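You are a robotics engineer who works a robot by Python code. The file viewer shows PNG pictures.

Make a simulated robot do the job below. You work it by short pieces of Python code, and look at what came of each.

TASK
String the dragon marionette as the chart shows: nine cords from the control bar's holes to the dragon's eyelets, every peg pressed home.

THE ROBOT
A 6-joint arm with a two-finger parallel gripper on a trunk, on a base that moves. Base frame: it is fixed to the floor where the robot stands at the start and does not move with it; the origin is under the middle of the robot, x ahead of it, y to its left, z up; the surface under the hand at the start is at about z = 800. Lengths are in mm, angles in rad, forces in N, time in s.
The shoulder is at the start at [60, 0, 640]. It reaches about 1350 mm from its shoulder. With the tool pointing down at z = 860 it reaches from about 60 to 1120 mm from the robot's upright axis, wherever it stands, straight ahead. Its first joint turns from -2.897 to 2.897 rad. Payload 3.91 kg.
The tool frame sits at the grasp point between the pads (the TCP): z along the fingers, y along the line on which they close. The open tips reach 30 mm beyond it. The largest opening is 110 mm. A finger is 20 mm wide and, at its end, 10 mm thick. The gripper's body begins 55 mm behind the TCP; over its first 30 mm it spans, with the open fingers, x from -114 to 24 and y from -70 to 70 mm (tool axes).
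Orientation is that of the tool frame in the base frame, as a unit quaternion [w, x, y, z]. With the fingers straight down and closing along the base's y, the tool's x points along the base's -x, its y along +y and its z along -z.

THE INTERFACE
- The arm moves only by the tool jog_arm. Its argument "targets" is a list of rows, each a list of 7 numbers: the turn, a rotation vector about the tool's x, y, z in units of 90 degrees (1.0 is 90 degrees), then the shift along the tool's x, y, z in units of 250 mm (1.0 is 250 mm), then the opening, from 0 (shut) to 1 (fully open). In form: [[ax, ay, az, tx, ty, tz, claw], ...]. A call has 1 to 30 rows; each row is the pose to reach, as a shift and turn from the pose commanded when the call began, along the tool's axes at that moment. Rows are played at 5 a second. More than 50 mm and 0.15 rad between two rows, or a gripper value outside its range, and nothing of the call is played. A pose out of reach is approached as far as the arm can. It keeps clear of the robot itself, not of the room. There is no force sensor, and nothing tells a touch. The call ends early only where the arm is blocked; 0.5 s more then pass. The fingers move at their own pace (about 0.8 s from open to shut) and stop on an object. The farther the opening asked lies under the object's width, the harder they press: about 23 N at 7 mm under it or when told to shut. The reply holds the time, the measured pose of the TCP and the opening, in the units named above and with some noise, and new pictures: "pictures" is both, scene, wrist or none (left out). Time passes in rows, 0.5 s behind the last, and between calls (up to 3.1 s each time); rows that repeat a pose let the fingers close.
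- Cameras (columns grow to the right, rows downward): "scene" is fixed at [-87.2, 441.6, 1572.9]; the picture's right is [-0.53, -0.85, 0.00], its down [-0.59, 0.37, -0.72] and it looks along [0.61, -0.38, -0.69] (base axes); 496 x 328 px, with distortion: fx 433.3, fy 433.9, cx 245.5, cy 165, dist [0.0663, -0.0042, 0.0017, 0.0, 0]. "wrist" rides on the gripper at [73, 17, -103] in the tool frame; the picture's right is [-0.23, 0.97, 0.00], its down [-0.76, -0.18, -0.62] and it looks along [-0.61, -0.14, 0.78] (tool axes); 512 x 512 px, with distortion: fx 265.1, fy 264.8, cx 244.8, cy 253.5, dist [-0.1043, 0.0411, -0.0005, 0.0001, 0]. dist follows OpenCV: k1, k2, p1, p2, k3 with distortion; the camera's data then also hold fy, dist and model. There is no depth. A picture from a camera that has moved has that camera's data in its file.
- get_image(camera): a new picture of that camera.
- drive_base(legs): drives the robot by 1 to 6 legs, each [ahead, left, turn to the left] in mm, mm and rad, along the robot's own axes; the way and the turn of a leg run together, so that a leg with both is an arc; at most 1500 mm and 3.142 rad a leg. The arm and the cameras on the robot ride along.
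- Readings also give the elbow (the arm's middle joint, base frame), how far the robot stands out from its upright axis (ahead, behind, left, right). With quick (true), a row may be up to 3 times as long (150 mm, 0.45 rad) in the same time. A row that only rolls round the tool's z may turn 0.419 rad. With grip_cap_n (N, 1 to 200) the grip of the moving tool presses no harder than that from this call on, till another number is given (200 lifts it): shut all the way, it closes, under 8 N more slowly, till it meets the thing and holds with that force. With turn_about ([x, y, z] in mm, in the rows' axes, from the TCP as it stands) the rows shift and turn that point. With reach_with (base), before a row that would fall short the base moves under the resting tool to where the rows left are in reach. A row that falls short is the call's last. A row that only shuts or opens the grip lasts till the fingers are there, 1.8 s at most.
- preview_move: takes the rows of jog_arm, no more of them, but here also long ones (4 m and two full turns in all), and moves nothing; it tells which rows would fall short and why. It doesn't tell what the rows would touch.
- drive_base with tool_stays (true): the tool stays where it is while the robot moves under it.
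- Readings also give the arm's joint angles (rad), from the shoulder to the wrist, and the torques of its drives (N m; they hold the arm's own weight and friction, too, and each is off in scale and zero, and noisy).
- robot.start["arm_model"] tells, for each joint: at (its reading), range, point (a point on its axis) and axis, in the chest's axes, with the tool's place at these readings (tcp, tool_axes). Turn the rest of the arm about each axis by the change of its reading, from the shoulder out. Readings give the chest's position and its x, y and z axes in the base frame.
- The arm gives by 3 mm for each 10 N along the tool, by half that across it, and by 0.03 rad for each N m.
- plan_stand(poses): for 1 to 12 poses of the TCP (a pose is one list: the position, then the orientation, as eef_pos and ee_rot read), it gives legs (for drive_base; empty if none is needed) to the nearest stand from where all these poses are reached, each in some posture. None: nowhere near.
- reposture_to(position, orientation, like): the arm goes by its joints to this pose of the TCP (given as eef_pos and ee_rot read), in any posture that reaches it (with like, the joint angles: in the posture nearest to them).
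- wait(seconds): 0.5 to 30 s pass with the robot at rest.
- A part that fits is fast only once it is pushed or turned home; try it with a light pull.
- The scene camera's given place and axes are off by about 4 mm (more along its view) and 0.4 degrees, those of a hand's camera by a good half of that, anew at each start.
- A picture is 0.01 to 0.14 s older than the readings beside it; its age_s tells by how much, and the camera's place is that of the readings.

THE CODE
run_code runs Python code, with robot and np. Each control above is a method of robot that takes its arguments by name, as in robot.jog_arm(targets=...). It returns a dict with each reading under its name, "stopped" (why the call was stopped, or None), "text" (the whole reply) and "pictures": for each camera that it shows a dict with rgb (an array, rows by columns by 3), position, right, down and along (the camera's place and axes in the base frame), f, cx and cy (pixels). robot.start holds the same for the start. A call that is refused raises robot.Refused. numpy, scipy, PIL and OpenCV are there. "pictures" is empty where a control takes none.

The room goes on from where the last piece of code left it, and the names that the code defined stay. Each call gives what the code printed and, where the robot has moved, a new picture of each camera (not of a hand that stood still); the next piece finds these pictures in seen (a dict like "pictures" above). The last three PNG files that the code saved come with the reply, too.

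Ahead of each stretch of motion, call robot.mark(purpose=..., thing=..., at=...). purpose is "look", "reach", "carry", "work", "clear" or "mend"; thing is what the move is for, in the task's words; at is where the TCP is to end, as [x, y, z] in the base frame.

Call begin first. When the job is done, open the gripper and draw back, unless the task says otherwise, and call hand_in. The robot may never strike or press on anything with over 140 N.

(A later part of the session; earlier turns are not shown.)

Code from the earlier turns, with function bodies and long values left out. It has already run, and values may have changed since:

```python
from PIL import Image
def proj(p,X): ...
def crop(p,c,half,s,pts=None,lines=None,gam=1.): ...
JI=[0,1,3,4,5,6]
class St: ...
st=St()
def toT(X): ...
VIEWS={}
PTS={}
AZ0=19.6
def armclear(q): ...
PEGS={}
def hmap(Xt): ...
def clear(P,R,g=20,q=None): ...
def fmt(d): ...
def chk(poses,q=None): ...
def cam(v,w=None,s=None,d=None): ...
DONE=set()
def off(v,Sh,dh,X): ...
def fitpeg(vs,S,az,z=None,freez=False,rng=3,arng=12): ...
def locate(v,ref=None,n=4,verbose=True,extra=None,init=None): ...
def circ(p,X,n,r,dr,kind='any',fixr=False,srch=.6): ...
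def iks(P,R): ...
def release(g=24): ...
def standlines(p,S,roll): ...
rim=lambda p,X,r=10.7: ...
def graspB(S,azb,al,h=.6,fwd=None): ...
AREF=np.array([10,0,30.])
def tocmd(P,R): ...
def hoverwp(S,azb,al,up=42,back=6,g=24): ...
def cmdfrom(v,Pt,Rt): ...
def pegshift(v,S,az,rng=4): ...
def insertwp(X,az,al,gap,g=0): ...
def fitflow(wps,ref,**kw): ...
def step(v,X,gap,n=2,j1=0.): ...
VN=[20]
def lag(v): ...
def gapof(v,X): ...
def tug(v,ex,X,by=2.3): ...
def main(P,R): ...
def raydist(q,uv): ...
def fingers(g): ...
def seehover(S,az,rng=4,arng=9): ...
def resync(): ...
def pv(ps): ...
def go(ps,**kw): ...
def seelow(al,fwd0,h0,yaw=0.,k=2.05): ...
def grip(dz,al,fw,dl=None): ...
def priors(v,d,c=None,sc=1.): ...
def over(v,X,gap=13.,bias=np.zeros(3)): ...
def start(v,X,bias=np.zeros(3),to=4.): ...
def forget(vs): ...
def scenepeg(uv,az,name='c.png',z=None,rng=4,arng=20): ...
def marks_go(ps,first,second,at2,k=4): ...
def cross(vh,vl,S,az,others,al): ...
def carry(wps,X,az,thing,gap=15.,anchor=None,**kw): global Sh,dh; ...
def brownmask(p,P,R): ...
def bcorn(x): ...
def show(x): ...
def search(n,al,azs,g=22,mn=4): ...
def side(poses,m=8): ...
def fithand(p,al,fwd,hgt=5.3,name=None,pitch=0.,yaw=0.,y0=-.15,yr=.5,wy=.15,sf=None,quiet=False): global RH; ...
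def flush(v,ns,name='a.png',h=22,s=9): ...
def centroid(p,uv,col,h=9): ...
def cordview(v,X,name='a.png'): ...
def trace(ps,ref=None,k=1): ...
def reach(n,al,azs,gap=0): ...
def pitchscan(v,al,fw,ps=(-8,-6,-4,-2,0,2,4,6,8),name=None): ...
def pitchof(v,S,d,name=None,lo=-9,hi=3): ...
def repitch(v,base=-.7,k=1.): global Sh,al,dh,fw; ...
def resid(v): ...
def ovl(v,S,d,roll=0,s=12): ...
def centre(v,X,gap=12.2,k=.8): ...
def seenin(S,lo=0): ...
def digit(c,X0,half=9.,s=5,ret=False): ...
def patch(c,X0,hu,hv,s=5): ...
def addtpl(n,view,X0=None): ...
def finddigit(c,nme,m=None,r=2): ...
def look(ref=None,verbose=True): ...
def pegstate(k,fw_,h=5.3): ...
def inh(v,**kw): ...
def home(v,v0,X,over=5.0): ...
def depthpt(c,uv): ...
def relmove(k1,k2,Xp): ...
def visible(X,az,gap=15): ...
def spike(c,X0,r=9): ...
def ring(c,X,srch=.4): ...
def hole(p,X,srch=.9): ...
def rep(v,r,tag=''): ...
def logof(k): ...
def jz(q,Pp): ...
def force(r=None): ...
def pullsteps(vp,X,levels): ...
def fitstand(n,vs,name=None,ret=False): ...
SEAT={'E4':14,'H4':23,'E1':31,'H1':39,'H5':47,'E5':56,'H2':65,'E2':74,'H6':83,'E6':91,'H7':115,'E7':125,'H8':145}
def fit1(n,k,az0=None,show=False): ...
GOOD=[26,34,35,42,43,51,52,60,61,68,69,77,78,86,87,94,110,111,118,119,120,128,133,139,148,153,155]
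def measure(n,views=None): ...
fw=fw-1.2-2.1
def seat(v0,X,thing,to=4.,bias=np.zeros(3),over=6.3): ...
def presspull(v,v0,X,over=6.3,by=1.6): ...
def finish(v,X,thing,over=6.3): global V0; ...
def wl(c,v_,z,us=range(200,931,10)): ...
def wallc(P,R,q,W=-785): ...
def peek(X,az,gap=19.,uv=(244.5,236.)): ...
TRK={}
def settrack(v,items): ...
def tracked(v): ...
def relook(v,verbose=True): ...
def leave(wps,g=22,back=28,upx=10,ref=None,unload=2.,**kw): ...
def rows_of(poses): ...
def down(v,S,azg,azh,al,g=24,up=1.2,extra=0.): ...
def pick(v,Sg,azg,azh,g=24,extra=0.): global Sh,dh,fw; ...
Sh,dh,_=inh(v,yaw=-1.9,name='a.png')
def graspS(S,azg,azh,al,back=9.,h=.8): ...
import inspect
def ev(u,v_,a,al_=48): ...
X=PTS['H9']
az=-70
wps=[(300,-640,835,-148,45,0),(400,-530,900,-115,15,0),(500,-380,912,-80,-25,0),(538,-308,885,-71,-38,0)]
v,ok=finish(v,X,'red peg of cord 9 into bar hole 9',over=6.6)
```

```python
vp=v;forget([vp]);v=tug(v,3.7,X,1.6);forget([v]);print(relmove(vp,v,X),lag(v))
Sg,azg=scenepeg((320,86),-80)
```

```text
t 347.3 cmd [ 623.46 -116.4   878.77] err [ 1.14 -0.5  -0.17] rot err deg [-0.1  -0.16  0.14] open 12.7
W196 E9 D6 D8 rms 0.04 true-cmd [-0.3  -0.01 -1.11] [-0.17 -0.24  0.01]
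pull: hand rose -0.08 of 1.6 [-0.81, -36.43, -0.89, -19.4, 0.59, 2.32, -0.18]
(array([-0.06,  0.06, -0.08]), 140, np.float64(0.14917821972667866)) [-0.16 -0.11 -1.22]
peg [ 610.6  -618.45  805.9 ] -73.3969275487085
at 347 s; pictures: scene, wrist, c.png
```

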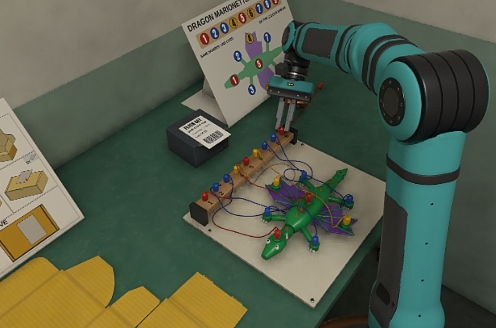

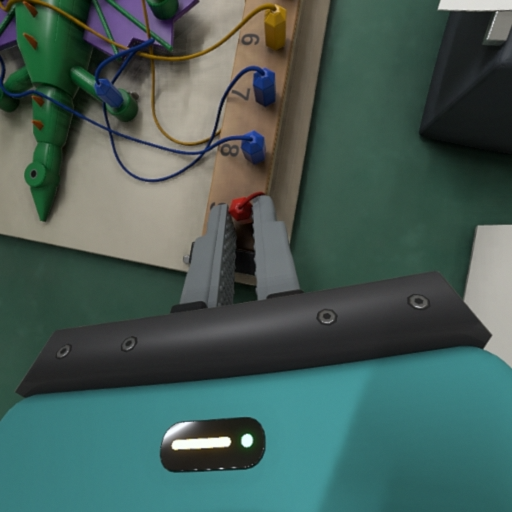

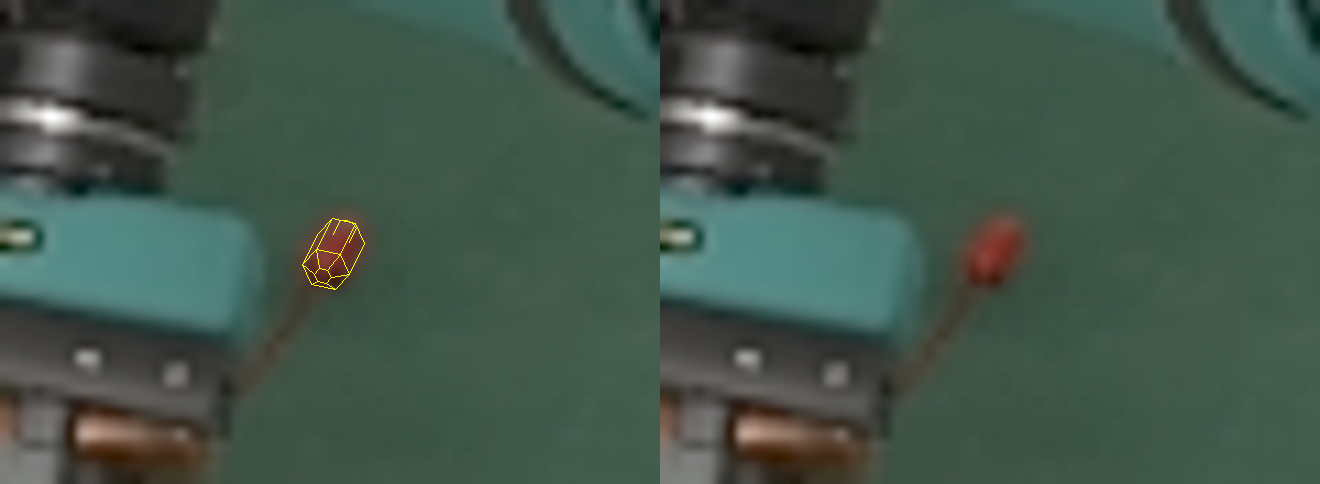

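```python
print(type(DONE),type(PEGS),SEAT,list(PEGS)[-2:] if not isinstance(PEGS,dict) else PEGS.keys())
for al_ in (46,48,50,53):
    for a in (-73,-80):
        P,R=tocmd(*graspB(Sg,AZ0+a,al_));m=main(P,R);q=np.zeros(7);q[JI]=m[0];print(al_,a,m,'ua %.0f'%armclear(q),fmt(clear(P,R,24,q)))
    reach('E9',al_,(-70,-85,-100,-115))
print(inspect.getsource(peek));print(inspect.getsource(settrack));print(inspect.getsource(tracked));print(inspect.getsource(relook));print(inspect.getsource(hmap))
```

```text
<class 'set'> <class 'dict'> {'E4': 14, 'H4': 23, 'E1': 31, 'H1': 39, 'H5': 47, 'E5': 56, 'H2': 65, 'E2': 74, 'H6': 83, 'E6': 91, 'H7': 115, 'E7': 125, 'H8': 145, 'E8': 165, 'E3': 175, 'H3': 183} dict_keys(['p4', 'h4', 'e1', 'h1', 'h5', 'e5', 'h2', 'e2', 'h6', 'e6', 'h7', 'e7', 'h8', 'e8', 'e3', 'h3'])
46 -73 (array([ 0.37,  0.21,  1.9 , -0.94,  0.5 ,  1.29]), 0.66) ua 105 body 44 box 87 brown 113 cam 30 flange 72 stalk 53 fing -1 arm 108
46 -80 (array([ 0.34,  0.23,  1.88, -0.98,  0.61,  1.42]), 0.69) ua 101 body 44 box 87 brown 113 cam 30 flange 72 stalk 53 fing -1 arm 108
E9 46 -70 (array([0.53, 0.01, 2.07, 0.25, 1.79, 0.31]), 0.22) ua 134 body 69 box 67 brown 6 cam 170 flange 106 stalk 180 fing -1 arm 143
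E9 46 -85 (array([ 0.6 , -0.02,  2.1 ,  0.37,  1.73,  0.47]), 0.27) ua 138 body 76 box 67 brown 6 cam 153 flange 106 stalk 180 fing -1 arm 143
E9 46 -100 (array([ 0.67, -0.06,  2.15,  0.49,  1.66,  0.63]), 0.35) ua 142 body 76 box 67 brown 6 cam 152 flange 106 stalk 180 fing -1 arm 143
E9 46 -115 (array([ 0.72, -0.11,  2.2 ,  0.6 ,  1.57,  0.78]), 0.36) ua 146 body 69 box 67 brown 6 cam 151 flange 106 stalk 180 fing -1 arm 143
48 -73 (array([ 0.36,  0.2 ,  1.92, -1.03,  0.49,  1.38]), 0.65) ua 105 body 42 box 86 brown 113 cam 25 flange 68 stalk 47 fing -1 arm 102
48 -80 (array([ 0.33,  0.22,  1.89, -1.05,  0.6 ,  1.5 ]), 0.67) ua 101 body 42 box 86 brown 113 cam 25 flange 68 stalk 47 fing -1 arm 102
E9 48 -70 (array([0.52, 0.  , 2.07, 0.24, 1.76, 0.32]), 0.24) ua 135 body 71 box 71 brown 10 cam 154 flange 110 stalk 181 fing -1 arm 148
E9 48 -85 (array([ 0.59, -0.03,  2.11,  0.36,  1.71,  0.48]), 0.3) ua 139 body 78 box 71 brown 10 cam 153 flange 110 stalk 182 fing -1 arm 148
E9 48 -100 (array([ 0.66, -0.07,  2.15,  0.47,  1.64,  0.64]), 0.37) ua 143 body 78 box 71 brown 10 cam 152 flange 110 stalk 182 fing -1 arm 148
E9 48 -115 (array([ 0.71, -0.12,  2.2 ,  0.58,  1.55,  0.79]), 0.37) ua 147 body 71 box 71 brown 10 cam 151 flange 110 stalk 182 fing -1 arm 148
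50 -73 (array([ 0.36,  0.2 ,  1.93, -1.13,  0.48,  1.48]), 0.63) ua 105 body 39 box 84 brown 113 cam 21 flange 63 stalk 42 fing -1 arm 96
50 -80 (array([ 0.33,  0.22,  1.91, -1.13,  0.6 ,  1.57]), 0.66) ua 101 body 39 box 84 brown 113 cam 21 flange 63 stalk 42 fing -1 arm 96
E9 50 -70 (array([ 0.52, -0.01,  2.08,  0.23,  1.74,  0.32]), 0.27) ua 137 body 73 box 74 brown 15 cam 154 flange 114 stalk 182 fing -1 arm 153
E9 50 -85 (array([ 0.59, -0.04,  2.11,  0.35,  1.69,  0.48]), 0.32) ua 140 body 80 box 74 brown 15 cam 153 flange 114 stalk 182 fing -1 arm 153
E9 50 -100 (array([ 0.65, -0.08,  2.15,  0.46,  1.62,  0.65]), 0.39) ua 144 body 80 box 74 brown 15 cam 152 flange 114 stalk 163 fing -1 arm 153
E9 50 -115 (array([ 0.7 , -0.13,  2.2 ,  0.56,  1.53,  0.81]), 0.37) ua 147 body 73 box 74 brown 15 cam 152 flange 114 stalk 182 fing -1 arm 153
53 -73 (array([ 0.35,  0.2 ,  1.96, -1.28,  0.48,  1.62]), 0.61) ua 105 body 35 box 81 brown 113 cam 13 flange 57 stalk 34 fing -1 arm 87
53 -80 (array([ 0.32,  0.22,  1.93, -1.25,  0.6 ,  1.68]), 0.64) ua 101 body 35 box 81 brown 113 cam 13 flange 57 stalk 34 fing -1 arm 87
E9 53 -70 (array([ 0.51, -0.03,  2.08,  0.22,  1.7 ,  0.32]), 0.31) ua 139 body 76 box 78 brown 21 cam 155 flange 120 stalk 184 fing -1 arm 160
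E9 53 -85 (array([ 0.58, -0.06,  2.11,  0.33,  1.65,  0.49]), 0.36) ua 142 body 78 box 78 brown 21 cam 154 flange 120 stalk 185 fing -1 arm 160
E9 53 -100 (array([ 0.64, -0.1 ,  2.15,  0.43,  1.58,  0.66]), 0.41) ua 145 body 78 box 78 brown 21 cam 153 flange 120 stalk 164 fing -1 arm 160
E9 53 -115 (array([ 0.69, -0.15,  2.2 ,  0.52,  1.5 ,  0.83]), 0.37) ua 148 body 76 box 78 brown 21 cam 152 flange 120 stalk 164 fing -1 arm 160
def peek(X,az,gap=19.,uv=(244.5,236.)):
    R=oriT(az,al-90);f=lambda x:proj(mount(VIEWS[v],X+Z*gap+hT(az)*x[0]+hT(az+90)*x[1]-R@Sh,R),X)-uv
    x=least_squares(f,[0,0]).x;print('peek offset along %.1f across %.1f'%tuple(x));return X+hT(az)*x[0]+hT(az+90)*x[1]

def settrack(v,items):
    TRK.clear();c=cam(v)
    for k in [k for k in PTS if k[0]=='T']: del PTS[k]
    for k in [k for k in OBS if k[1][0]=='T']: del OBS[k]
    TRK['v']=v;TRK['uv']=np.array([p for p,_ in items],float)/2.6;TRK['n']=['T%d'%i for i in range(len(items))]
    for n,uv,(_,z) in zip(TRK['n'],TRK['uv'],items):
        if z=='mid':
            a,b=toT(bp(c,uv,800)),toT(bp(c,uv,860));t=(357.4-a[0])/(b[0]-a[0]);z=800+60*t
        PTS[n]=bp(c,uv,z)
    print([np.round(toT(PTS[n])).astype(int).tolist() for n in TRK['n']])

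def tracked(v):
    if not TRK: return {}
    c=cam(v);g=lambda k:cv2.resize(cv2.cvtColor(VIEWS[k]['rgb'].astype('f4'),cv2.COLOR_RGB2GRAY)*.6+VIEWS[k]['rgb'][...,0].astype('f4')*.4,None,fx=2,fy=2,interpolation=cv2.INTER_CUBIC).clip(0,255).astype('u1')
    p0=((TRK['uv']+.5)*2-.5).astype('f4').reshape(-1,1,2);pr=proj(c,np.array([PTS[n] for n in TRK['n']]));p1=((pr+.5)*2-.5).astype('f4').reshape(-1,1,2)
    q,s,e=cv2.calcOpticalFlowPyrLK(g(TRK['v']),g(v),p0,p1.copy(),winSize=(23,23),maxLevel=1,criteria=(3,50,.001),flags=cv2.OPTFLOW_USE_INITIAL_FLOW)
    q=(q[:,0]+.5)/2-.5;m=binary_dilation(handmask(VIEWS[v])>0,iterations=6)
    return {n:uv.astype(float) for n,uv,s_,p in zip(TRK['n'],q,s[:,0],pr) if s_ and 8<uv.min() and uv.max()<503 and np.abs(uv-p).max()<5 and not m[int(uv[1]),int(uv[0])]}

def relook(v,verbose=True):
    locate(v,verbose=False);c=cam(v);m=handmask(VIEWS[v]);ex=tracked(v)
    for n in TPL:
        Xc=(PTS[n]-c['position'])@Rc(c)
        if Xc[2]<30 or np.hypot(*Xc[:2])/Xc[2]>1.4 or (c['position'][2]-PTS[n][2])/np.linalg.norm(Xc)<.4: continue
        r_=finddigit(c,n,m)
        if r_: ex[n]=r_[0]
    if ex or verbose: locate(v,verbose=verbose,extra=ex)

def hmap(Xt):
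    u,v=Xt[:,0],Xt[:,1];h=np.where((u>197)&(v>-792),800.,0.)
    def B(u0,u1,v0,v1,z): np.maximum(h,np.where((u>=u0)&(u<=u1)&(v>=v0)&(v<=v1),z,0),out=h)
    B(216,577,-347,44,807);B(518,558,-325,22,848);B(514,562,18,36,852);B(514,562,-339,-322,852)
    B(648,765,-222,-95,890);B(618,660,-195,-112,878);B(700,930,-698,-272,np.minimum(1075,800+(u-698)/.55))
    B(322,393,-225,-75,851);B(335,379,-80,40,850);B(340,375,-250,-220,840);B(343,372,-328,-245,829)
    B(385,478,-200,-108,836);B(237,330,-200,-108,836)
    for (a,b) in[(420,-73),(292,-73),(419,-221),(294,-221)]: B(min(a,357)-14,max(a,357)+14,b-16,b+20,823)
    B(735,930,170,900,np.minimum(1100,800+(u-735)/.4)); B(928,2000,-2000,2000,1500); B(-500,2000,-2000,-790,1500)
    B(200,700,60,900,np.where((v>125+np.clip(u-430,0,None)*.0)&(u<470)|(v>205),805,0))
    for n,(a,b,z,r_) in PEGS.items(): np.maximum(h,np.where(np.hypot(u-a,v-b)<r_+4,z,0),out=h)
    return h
at 347 s; pictures: none, as the robot has not moved
```

```python
print(PEGS['h8'],PEGS['h3'])
DONE.add('H9');PEGS['h9']=(541.5,-298.2,PEGS['h8'][2],PEGS['h8'][3]);SEAT['H9']=197
al=52;azg=AZ0-76;azh=azg
hw=hoverwp(Sg,azh,al,g=26)
ps=leave([(562,-400,925,-73,-8,23),(592,-535,885,-75,35,26),hw],g=21,back=28,upx=12,unload=1.2)
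print(chk(ps[2:]));print(side(ps[2:]));trace(ps,AREF)
t=pv(ps);print(t)
```

```text
(541.7, -261.3, 868, 7) (542.7, -76.6, 868, 7)
n 16 q [ 0.33  0.17  1.9  -1.11  0.56  1.48] margin 0.17 upperarm 103 maxdq 0.23 | body 79 box 108 brown 49 cam 58 flange 101 stalk 79 fing 5 arm 132
{'body': np.float64(78.8039603418357), 'box': np.float64(108.11351153666737), 'brown': np.float64(49.08306521560303), 'cam': np.float64(57.7578183228552), 'flange': np.float64(101.11614309940967), 'stalk': np.float64(79.10247184261038)}
[ 539. -293.  861.] [-70. -40.] [0.33 0.2  1.78 0.35 1.76 0.51] 
[ 539. -293.  861.] [-70. -40.] [0.33 0.2  1.78 0.35 1.76 0.51] 
[ 541. -299.  876.] [-70. -40.] [0.33 0.2  1.75 0.35 1.79 0.52] 
[ 547. -318.  900.] [-70. -39.] [0.35 0.22 1.69 0.34 1.84 0.52] 
[ 552. -341.  913.] [-71. -33.] [0.35 0.2  1.65 0.29 1.78 0.53] 
[ 555. -358.  918.] [-71. -26.] [0.35 0.18 1.64 0.23 1.71 0.54] 
[ 557. -373.  922.] [-72. -19.] [0.35 0.16 1.64 0.17 1.62 0.55] 
[ 560. -389.  925.] [-73. -12.] [0.34 0.14 1.64 0.11 1.53 0.57] 
[ 564. -409.  925.] [-73.  -5.] [0.34 0.13 1.65 0.05 1.44 0.59] 
[ 568. -429.  922.] [-74.   2.] [ 0.34  0.11  1.66 -0.02  1.34  0.61] 
[ 573. -450.  917.] [-74.   9.] [ 0.33  0.1   1.69 -0.09  1.23  0.64] 
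[ 578. -472.  910.] [-74.  16.] [ 0.33  0.1   1.72 -0.18  1.11  0.69] 
[ 583. -494.  902.] [-74.  23.] [ 0.32  0.1   1.75 -0.28  0.99  0.75] 
[ 588. -516.  893.] [-75.  30.] [ 0.32  0.1   1.78 -0.4   0.87  0.84] 
[ 593. -540.  883.] [-75.  36.] [ 0.32  0.11  1.82 -0.55  0.76  0.96] 
[ 598. -565.  867.] [-75.  43.] [ 0.33  0.13  1.86 -0.75  0.65  1.14] 
[ 603. -587.  850.] [-76.  49.] [ 0.33  0.15  1.89 -0.98  0.58  1.35] 
[ 605. -599.  841.] [-76.  52.] [ 0.33  0.17  1.9  -1.11  0.56  1.48] 
every row is in reach
at 347 s; pictures: scene, wrist
```

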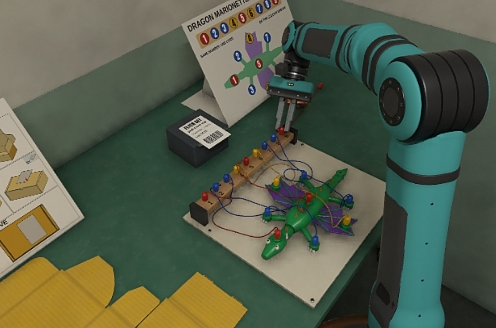

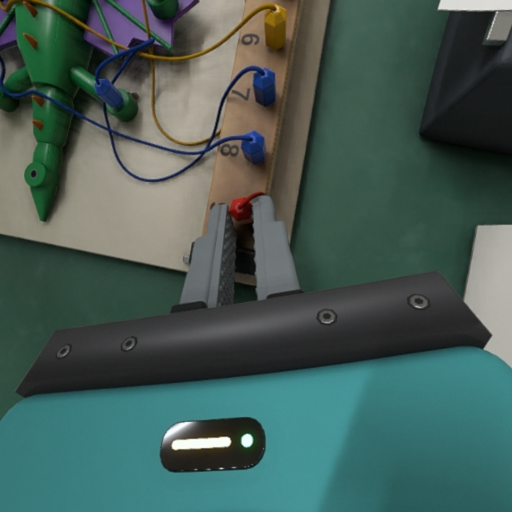

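```python
marks_go(ps,'the red peg in bar hole 9','second peg of red cord 9',graspB(Sg,azh,al)[0])
v,Sg,azg=seehover(Sg,azg,rng=6,arng=12)
```

```text
t 351.6 cmd [ 760.77 -346.48  867.72] err [0.43 0.68 0.98] rot err deg [ 0.2  -0.02  0.2 ] open 25.8
W197 peg [ 611.07 -621.68  805.9 ] az -79.3 shift [ 0.47 -3.23  0.  ]
at 352 s; pictures: scene, wrist, b.png
```

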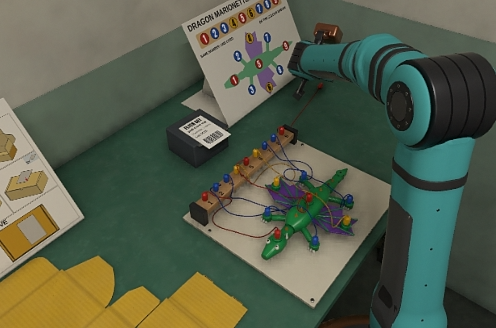

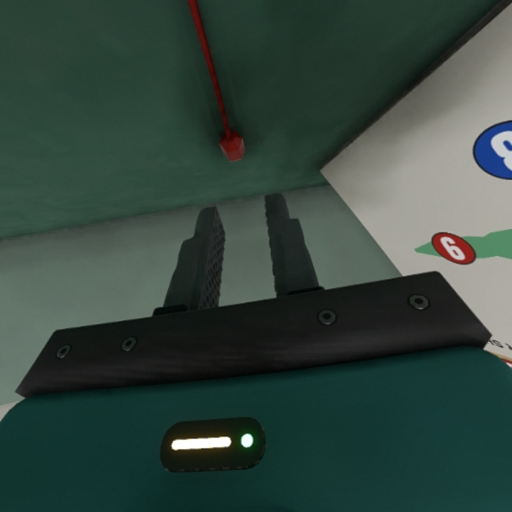

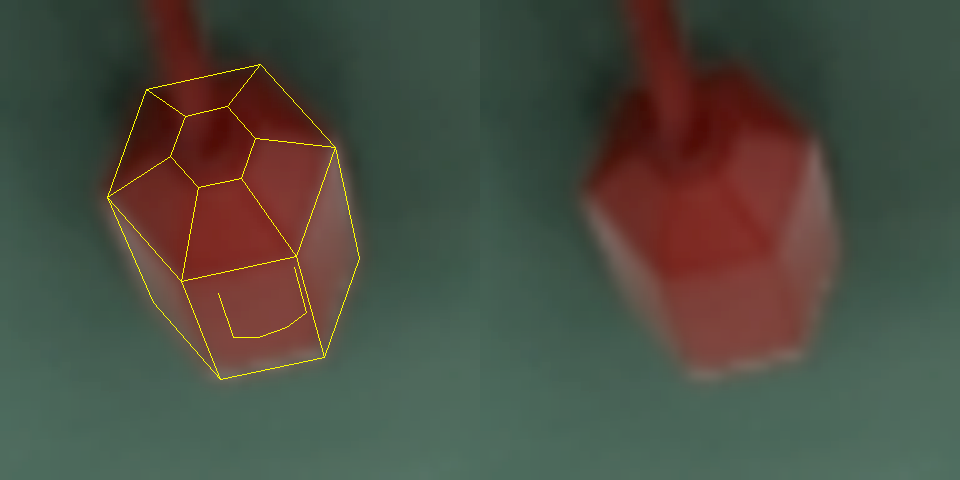

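```python
azh=azg
ok=pick(v,Sg,azg,azh,g=24,extra=1.8);print(ok,fw,st.last['opening'])
vg='W%d'%(VN[0]-1);pitchof(vg,Sh,dh)
```

```text
n 4 q [ 0.33  0.22  1.92 -1.21  0.59  1.64] margin 0.65 upperarm 101 maxdq 0.05 | body 38 box 83 brown 114 cam 16 flange 60 stalk 38 fing 0 arm 91
t 353.1 cmd [ 766.34 -351.98  826.76] err [ 1.66 -0.22  0.34] rot err deg [0.18 0.03 0.01] open 23.7
in hand: height 4.96 y -0.15 fwd 16.5 roll 2 size 6.83; score 5.73
hand higher than planned by -1.16; fwd est 14.2; mid y -0.15
t 353.9 cmd [ 766.34 -351.98  826.64] err [ 0.56 -0.32  0.66] rot err deg [0.16 0.1  0.16] open 12.9
in hand: height 5.30 y -0.01 fwd 15.9 roll 1 size 6.75; score 5.23
True 15.933958828879907 12.9
W199 pitch -1.0 [ 2.  1.  1.  3.  4.  6.  8. 11. 13. 10.  5.  5.  5.]
at 354 s; pictures: scene, wrist, c.png, b.png
```

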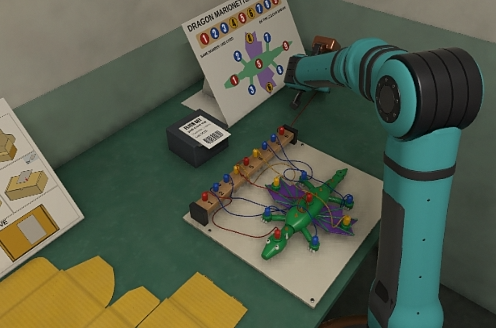

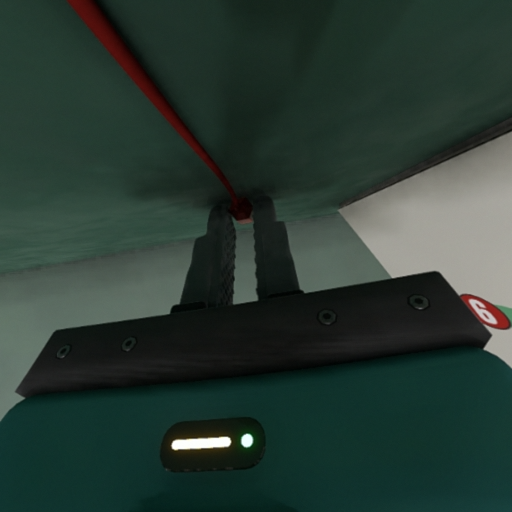

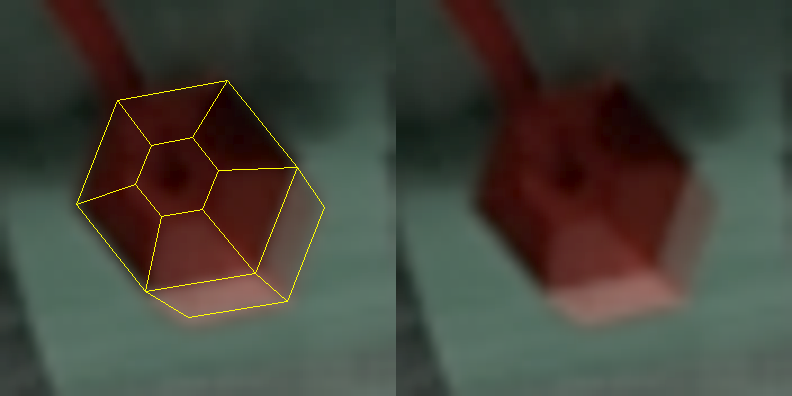

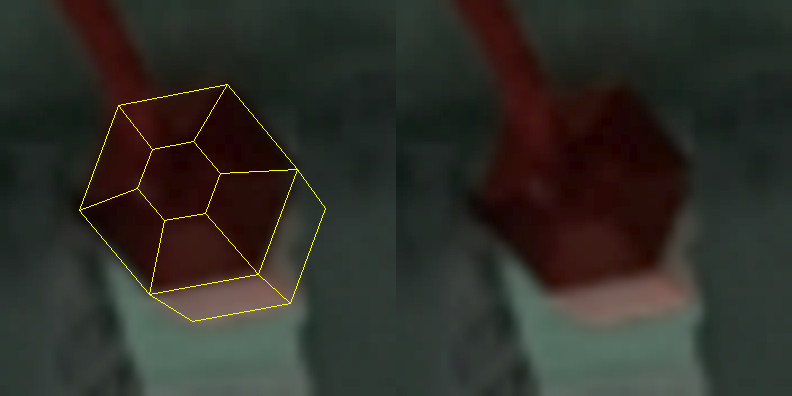

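```python
v=vg;X=PTS['E9'];az=-85
for a in (-85,-100,-115,-130): print(a,visible(X,a))
Xk=peek(X,az);print(toT(X),toT(Xk))
wps=[(596,-600,832,-79,46,0),(500,-490,890,-82,10,0),(400,-360,895,-84,-24,0),(toT(Xk)[0]+4,toT(Xk)[1]-10,868,-85,-36,0)]
ps=fitflow(wps+[insertwp(Xk,az,al,19)],Sh);print(chk(ps));print(side(ps[3:]));trace(ps);print(pv(ps))
```

```text
-85 []
-100 []
-115 []
-130 []
peek offset along -12.5 across 5.2
[ 356.83 -287.22  826.06] [ 360.89 -274.3   826.06]
n 16 q [ 0.56 -0.08  2.1   0.35  1.69  0.52] margin 0.30 upperarm 105 maxdq 0.23 | body 52 box 95 brown 38 cam 34 flange 77 stalk 56 fing 12 arm 110
{'body': np.float64(84.20345633749719), 'box': np.float64(95.22578190988679), 'brown': np.float64(37.600586515607574), 'cam': np.float64(132.58226848167146), 'flange': np.float64(136.38737730054413), 'stalk': np.float64(155.73198467656835)}
[ 605. -613.  817.] [-79.  50.] [ 0.33  0.2   1.91 -1.1   0.6   1.52] 
[ 592. -595.  836.] [-79.  45.] [ 0.34  0.16  1.89 -0.87  0.64  1.3 ] 
[ 576. -575.  852.] [-79.  38.] [ 0.35  0.12  1.87 -0.64  0.72  1.09] 
[ 558. -555.  866.] [-80.  31.] [ 0.36  0.1   1.84 -0.47  0.82  0.94] 
[ 540. -535.  877.] [-81.  25.] [ 0.38  0.07  1.82 -0.33  0.93  0.84] 
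[ 522. -515.  885.] [-81.  18.] [ 0.4   0.06  1.81 -0.22  1.04  0.76] 
[ 503. -494.  890.] [-82.  11.] [ 0.43  0.04  1.8  -0.13  1.15  0.71] 
[ 484. -471.  891.] [-82.   5.] [ 0.45  0.03  1.8  -0.05  1.25  0.66] 
[ 465. -448.  893.] [-83.  -2.] [0.47 0.02 1.81 0.02 1.34 0.62] 
[ 445. -424.  894.] [-83.  -9.] [0.5  0.   1.83 0.09 1.44 0.59] 
[ 425. -398.  895.] [-83. -16.] [ 0.52 -0.01  1.85  0.15  1.52  0.57] 
[ 405. -369.  895.] [-84. -22.] [ 0.54 -0.03  1.89  0.21  1.61  0.55] 
[ 387. -334.  891.] [-84. -28.] [ 0.55 -0.06  1.95  0.26  1.68  0.55] 
[ 372. -300.  879.] [-85. -34.] [ 0.56 -0.08  2.01  0.31  1.71  0.55] 
[ 362. -279.  858.] [-85. -37.] [ 0.56 -0.09  2.08  0.34  1.71  0.53] 
[ 360. -274.  843.] [-85. -38.] [ 0.56 -0.08  2.1   0.35  1.69  0.52] 
every row is in reach
at 354 s; pictures: scene, wrist
```

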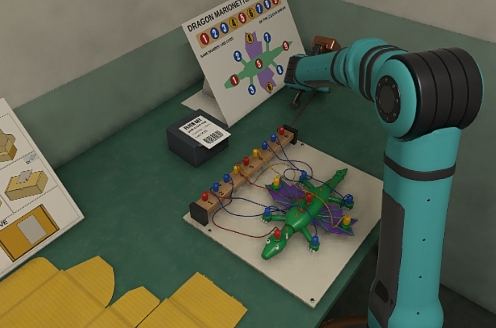

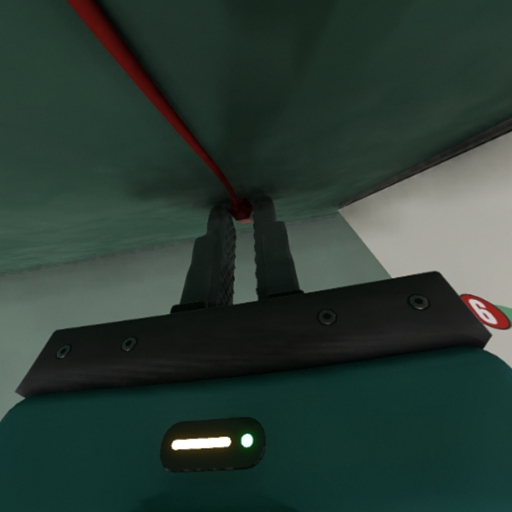

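```python
Xk=peek(X,az,gap=19,uv=(235.,181.));print(toT(Xk))
k_=toT(Xk)
wps=[(596,-600,832,-79,46,0),(500,-495,888,-82,10,0),(400,-385,888,-84,-24,0),(k_[0]+6,k_[1]-13,864,-85,-36,0)]
v=carry(wps,Xk,az,'red cord 9 to the tail eyelet',gap=19.,anchor=PTS['H9']);off(v,Sh,dh,X)
```

```text
peek offset along 25.8 across 4.8
[ 363.88 -312.52  826.06]
n 15 q [ 0.6  -0.03  2.05  0.33  1.7   0.49] margin 0.29 upperarm 105 maxdq 0.24 | body 53 box 95 brown 38 cam 35 flange 78 stalk 56 fing 13 arm 110
farthest from anchor 305
t 357.4 cmd [ 455.62 -191.91  876.94] err [0.28 0.71 0.46] rot err deg [-0.09  0.05  0.03] open 12.9
W200 E9 rms 0.01 true-cmd [-0.31  0.18 -1.03] [-0.21  0.04  0.03]
in hand: height 4.97 y -0.23 fwd 15.9 roll -3 size 7.06; score 5.85
tip-hole: along hand -0.51, across -0.52; shoulder gap 17.91; lean 0.12 deg
tip-hole: along hand 25.32, across 4.28; shoulder gap 17.91; lean 0.12 deg
at 357 s; pictures: scene, wrist, b.png, a.png
```

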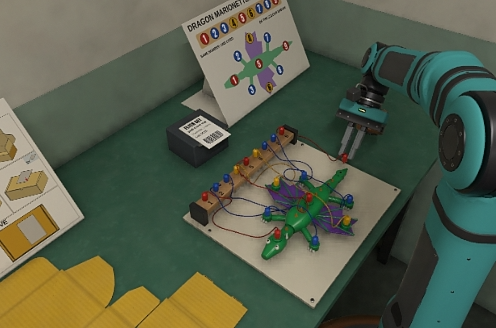

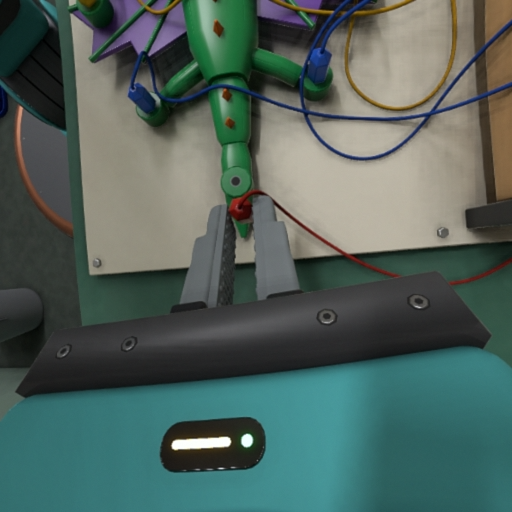

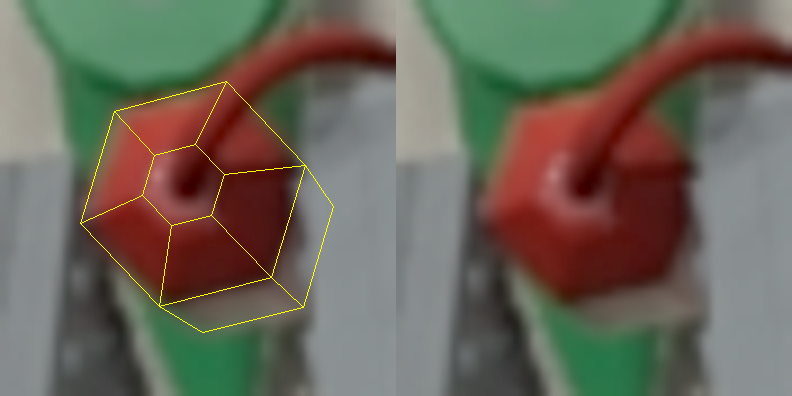

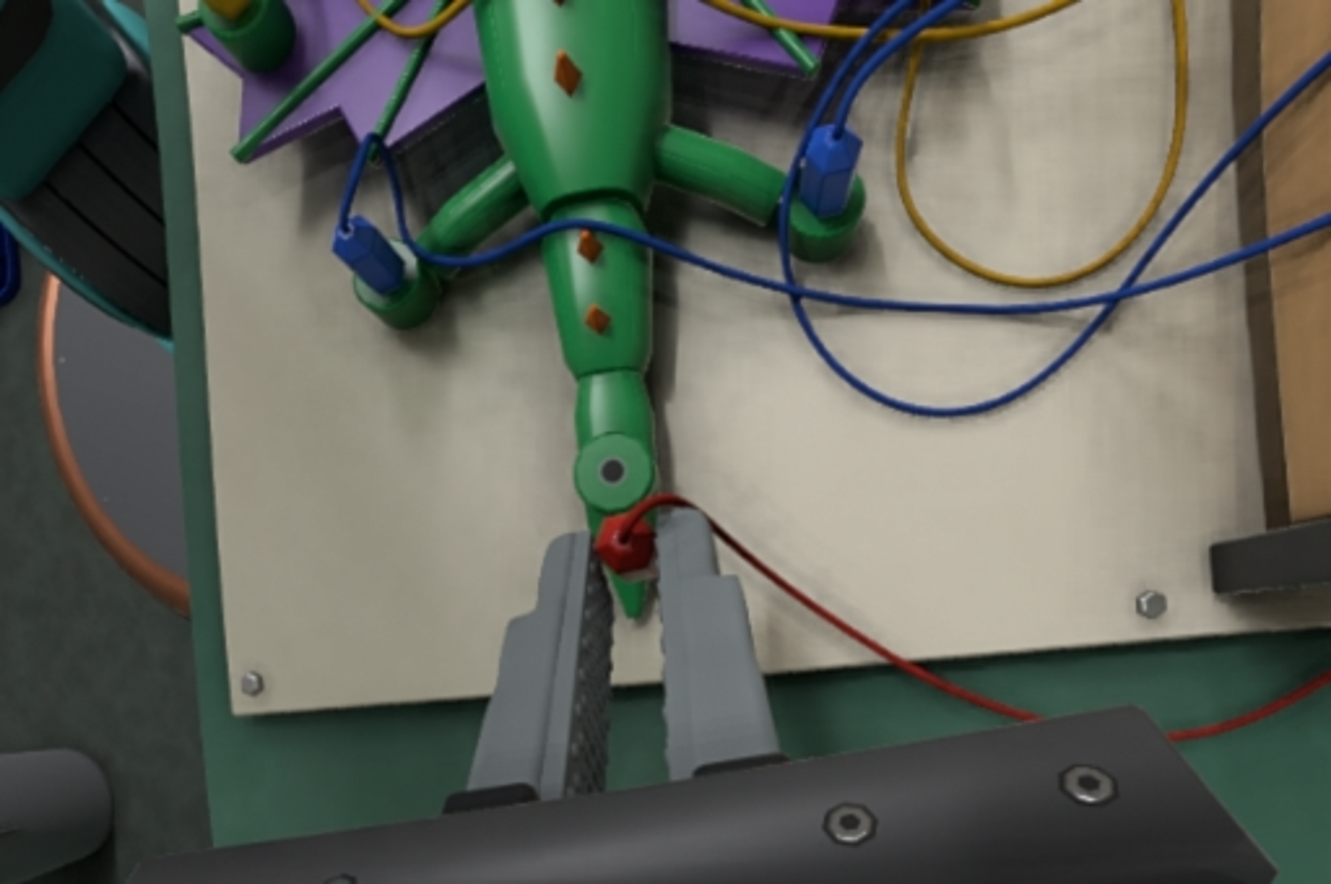

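```python
Sa,da,_=fithand(VIEWS['W199'],al,fw);print(Sh-Sa);Sh=(Sh+Sa)/2;pitchof(v,Sh,dh)
settrack(v,[((568,73),'mid'),((588,245),'mid'),((597,319),'mid'),((251,683),809.5),((1151,603),809.5),((234,713),807),((583,376),'mid')])
```

```text
in hand: height 5.30 y -0.01 fwd 15.9 roll 1 size 6.75; score 5.23
[ 0.26 -0.22  0.2 ]
W200 pitch -2.2 [ 1.  0.  1.  2.  5. 10. 14. 15. 12.  6.  4.  5.  6.]
[[357, -189, 841], [357, -231, 834], [357, -249, 831], [232, -334, 810], [497, -335, 810], [222, -343, 807], [357, -275, 858]]
at 357 s; pictures: none, as the robot has not moved
```

```python
settrack(v,[((568,73),'mid'),((588,245),'mid'),((597,319),'mid'),((251,683),809.5),((1151,603),809.5),((234,713),807)])
c=cam('W191');Image.fromarray(crop(c,(70,130),(70,110),5,pts=[proj(c,PTS[n]) for n in TRK['n']]+[proj(c,X)])[0]).save('a.png')
```

```text
[[357, -189, 841], [357, -231, 834], [357, -249, 831], [232, -334, 810], [497, -335, 810], [222, -343, 807]]
at 357 s; pictures: a.png
```

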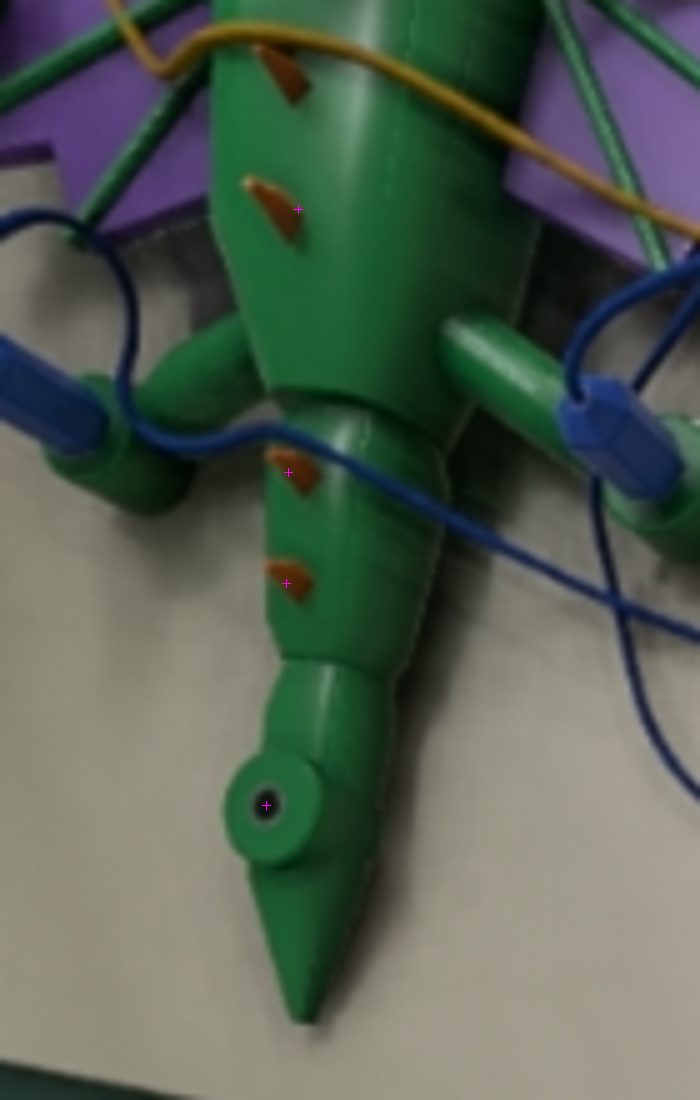

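```python
settrack(v,[((568,73),844),((588,245),'mid'),((597,319),'mid'),((251,683),809.5),((1151,603),809.5),((234,713),807)])
dl=step(v,X,13.0);go([(st.P+dl*[.35,.35,.2],st.R,0),(st.P+dl*[.8,.8,.6],st.R,0),(st.P+dl,st.R,0)])
v=look();off(v,Sh,dh,X);inh(v,name='b.png');pitchof(v,Sh,dh);cordview(v,X)
```

```text
[[358, -191, 844], [357, -231, 834], [357, -249, 831], [232, -334, 810], [497, -335, 810], [222, -343, 807]]
step [-14.61  21.33  -4.91] dq [-17.95 -36.74  47.77   9.36 -15.65  11.77]
t 358.5 cmd [ 441.01 -170.58  872.04] err [-0.21  0.38 -0.14] rot err deg [-0.15 -0.04  0.01] open 12.9
W201 T0 T1 T3 T4 T5 rms 0.06 true-cmd [-0.42 -0.37 -0.94] [-0.1   0.07  0.01]
tip-hole: along hand 0.36, across -0.31; shoulder gap 13.16; lean 0.09 deg
in hand: height 5.36 y 0.00 fwd 15.9 roll 1 size 6.75; score 6.00
W201 pitch -1.0 [ 1.  1.  2.  3.  5.  5.  5.  8. 10.  8.  6.  4.  3.]
at 359 s; pictures: scene, wrist, b.png, a.png
```

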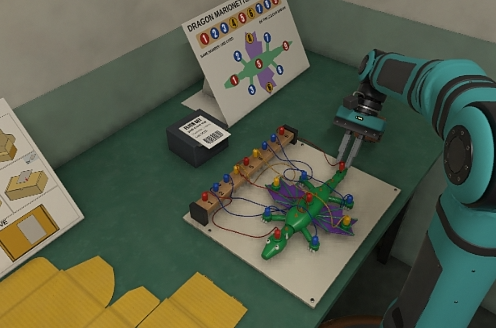

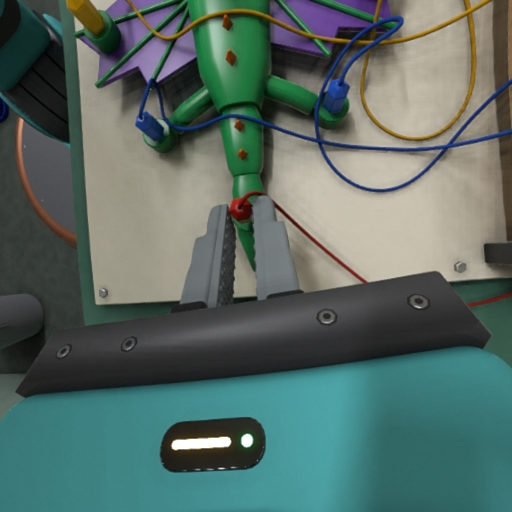

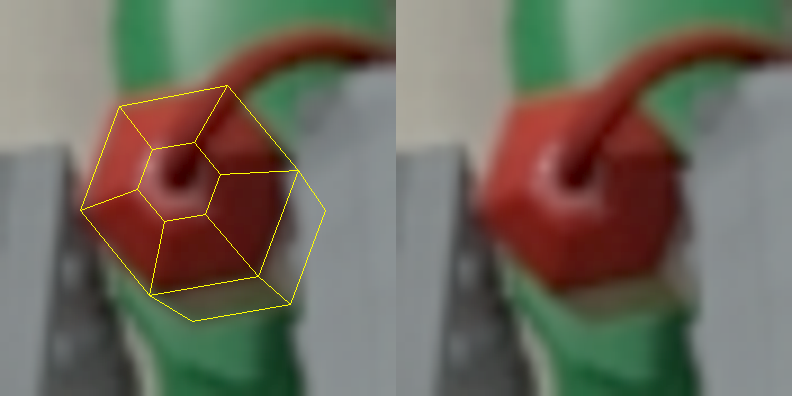

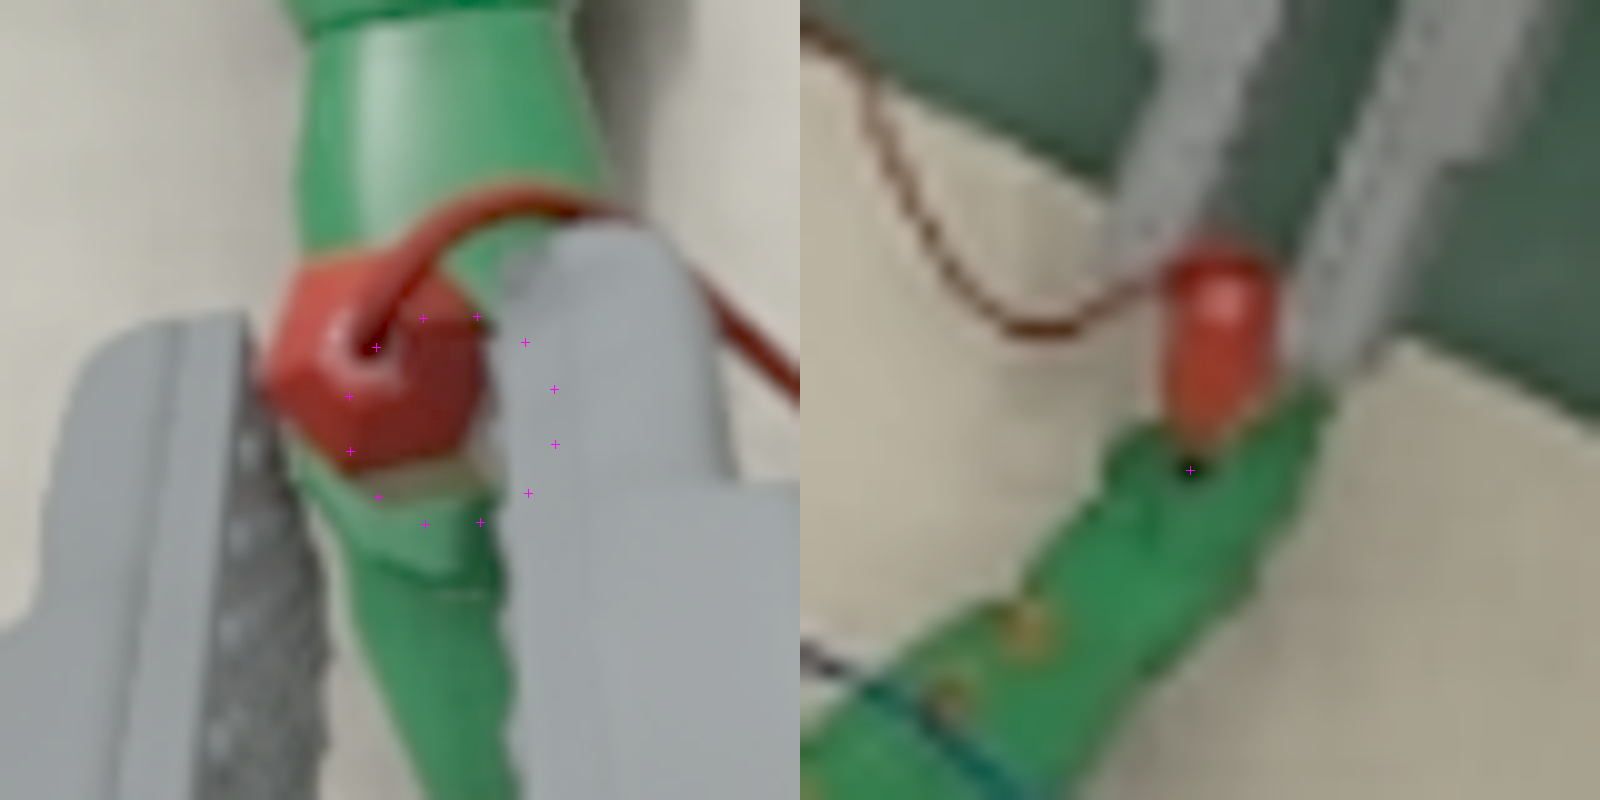

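```python
Sh,dh,_=inh(v)
v,ok=finish(v,X,'red peg of cord 9 into the tail eyelet',over=6.6)
```

```text
in hand: height 5.36 y 0.00 fwd 15.9 roll 1 size 6.75; score 6.00
step [-0.07  0.61 -9.16] dq [ -0.91   5.54  12.33  -0.15 -17.14  -5.13]
t 359.5 cmd [ 440.94 -169.96  862.87] err [ 0.56 -1.04  1.93] rot err deg [ 0.03 -0.03  0.09] open 12.9
W202 T0 T1 T3 T4 T5 rms 0.09 true-cmd [-0.44 -0.36  1.69] [-0.1  -0.04  0.02]
tip-hole: along hand 0.01, across 0.06; shoulder gap 6.61; lean 0.03 deg
extra lag 2.61 [-1.11, -17.66, -1.32, -16.09, 0.21, 0.86, -0.24]
in hand: height 5.36 y 0.04 fwd 15.9 roll 2 size 6.76; score 6.05
t 360.5 cmd [ 440.94 -169.96  852.27] err [ 1.26 -0.24  6.23] rot err deg [0.23 0.27 0.09] open 12.9
W203 T0 T1 T2 T3 T4 T5 rms 0.24 true-cmd [-0.1  -0.57  4.98] [0.17 0.27 0.12]
tip-hole: along hand 0.04, across 0.14; shoulder gap -0.56; lean 0.39 deg
pressed: extra lag 6.04 [-1.16, -13.48, -1.2, -14.14, -0.07, -1.2, -0.26]
in hand: height 5.35 y -0.05 fwd 15.9 roll 3 size 6.74; score 5.70
t 361.1 cmd [ 440.94 -169.96  859.91] err [ 1.36  0.16 -1.11] rot err deg [-0.31  0.31  0.14] open 12.9
W204 T0 T1 T3 T4 T5 rms 0.07 true-cmd [ 0.12 -0.12 -2.44] [-0.41  0.3   0.13]
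pull: hand rose 0.03 of 1.6 [-2.27, -20.61, -1.15, -20.7, 1.47, 1.64, -0.25]
lag in pull -1.57; dense rise 0.06
seated
at 361 s; pictures: scene, wrist, b.png
```

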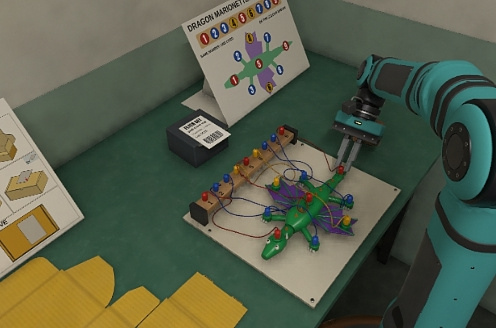

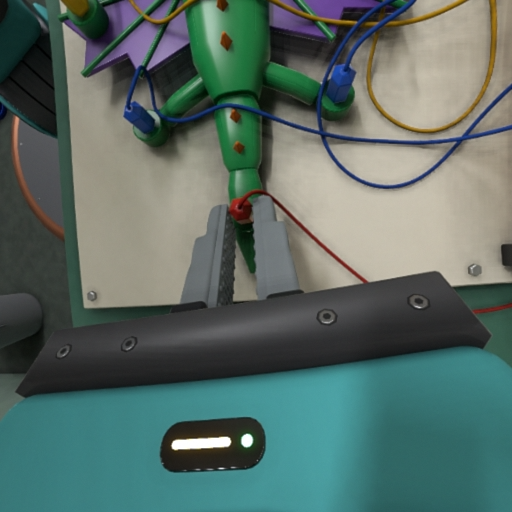

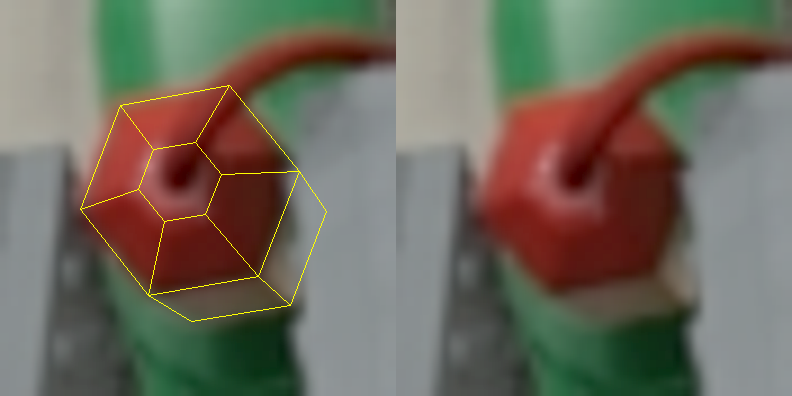

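```python
DONE.add('E9');SEAT['E9']=205;PEGS['e9']=(356.8,-287.2,846.5,7)
print(GOOD)
G2=sorted(set(GOOD)|{176,177,178,179,191,192,193,194,200,201,202})
for n in ['H1','H2','H3','H4','H5','H6','H7','H8','E1','E2','E3','E4','E5','E6','E7','E8']:
    try: measure(n,G2)
    except Exception as e: print(n,'err',e)
```

```text
[26, 34, 35, 42, 43, 51, 52, 60, 61, 68, 69, 77, 78, 86, 87, 94, 110, 111, 118, 119, 120, 128, 133, 139, 148, 153, 155]
H1 median 99.00 
H2 median 99.00 
H3 median 99.00 
H4 median -0.43 34(42°):-0.4 35(43°):-0.6 60(32°):0.3 61(33°):0.3 68(46°):0.5 77(33°):-0.5 78(33°):-0.5 94(40°):-0.5 110(38°):-0.3 111(39°):-0.5
H5 median 0.15 60(40°):-0.1 61(41°):0.1 77(24°):-0.1 94(32°):0.3 110(30°):0.5 111(32°):0.3 118(43°):-0.3 128(39°):0.3 133(40°):0.2 139(35°):0.3 178(33°):-0.2 179(33°):-0.5
H6 median 1.19 118(38°):1.0 119(35°):1.2 128(31°):1.4 133(32°):1.4 139(27°):1.2 178(40°):0.5 179(41°):0.3 191(38°):1.2 192(38°):1.1 193(38°):1.2 194(40°):1.2
H7 median -0.15 119(29°):-0.2 178(47°):-0.5 179(47°):-0.5 191(29°):-0.1 192(30°):0.4 193(30°):-0.1 194(31°):-0.0
H8 median 99.00 
E1 median 0.38 51(43°):0.4 52(43°):0.3
E2 median 0.05 77(48°):0.6 78(48°):0.0 110(49°):0.5 178(38°):-0.2 179(38°):-0.1
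E3 median 99.00 
E4 median 0.24 26(48°):0.3 42(37°):0.8 43(37°):0.8 51(28°):-0.0 52(29°):0.2 60(45°):0.3 61(46°):0.6 68(34°):0.1 69(35°):0.2 77(40°):1.0 78(40°):0.9 94(43°):0.0 110(41°):-0.3 111(43°):-0.1 118(31°):-0.6 119(38°):-0.1 120(32°):-0.4 128(46°):0.9 178(41°):0.9 179(41°):1.0
E5 median 0.07 68(36°):-0.3 69(36°):-0.4 77(55°):-0.0 78(55°):-0.0 86(31°):0.7 87(32°):0.7 94(56°):0.2 110(55°):-0.0 111(56°):0.2 118(42°):0.2 119(50°):-0.2 120(42°):0.1 153(41°):0.6
E6 median -0.68 148(34°):-0.9 153(34°):-0.5 155(35°):-0.7
E7 median 0.91 128(40°):1.3 133(42°):1.3 139(38°):1.4 148(37°):0.5 153(37°):0.3 155(38°):0.6 178(49°):0.6 179(50°):0.6 191(42°):0.9 192(42°):0.9 193(42°):0.7 194(43°):1.1 200(34°):0.8 201(30°):1.2 202(31°):1.1
E8 median -0.14 200(39°):-0.1 201(35°):0.3 202(36°):-0.5
at 361 s; pictures: none, as the robot has not moved
```

```python
ims=[fitstand('E7',['W201']),fitstand('E7',['W191']),fitstand('E8',['W201']),fitstand('E8',['W191']),fitstand('E6',['W201'])]
Image.fromarray(np.hstack(ims)).save('a.png')
ims=[fitstand('H6',['W191']),fitstand('H6',['W194']),fitstand('H7',['W194']),fitstand('H8',['W194']),fitstand('E4',['W191'])]
Image.fromarray(np.hstack(ims)).save('b.png')
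```

```text
E7 ['W201'] shoulder gap 0.79 off 0.16 -0.08 score 5.59
E7 ['W191'] shoulder gap 0.95 off 0.01 -0.00 score 5.27
E8 ['W201'] shoulder gap 0.40 off 0.04 0.05 score 6.84
E8 ['W191'] shoulder gap -0.64 off -0.02 -0.04 score 5.33
E6 ['W201'] shoulder gap 0.08 off -0.07 -0.05 score 5.33
H6 ['W191'] shoulder gap 1.16 off 0.08 0.02 score 5.71
H6 ['W194'] shoulder gap 1.19 off 0.06 0.01 score 5.72
H7 ['W194'] shoulder gap -0.09 off -0.04 0.01 score 6.33
H8 ['W194'] shoulder gap -0.86 off -0.01 0.00 score 5.53
E4 ['W191'] shoulder gap 0.03 off 0.01 -0.03 score 5.77
at 361 s; pictures: a.png, b.png
```

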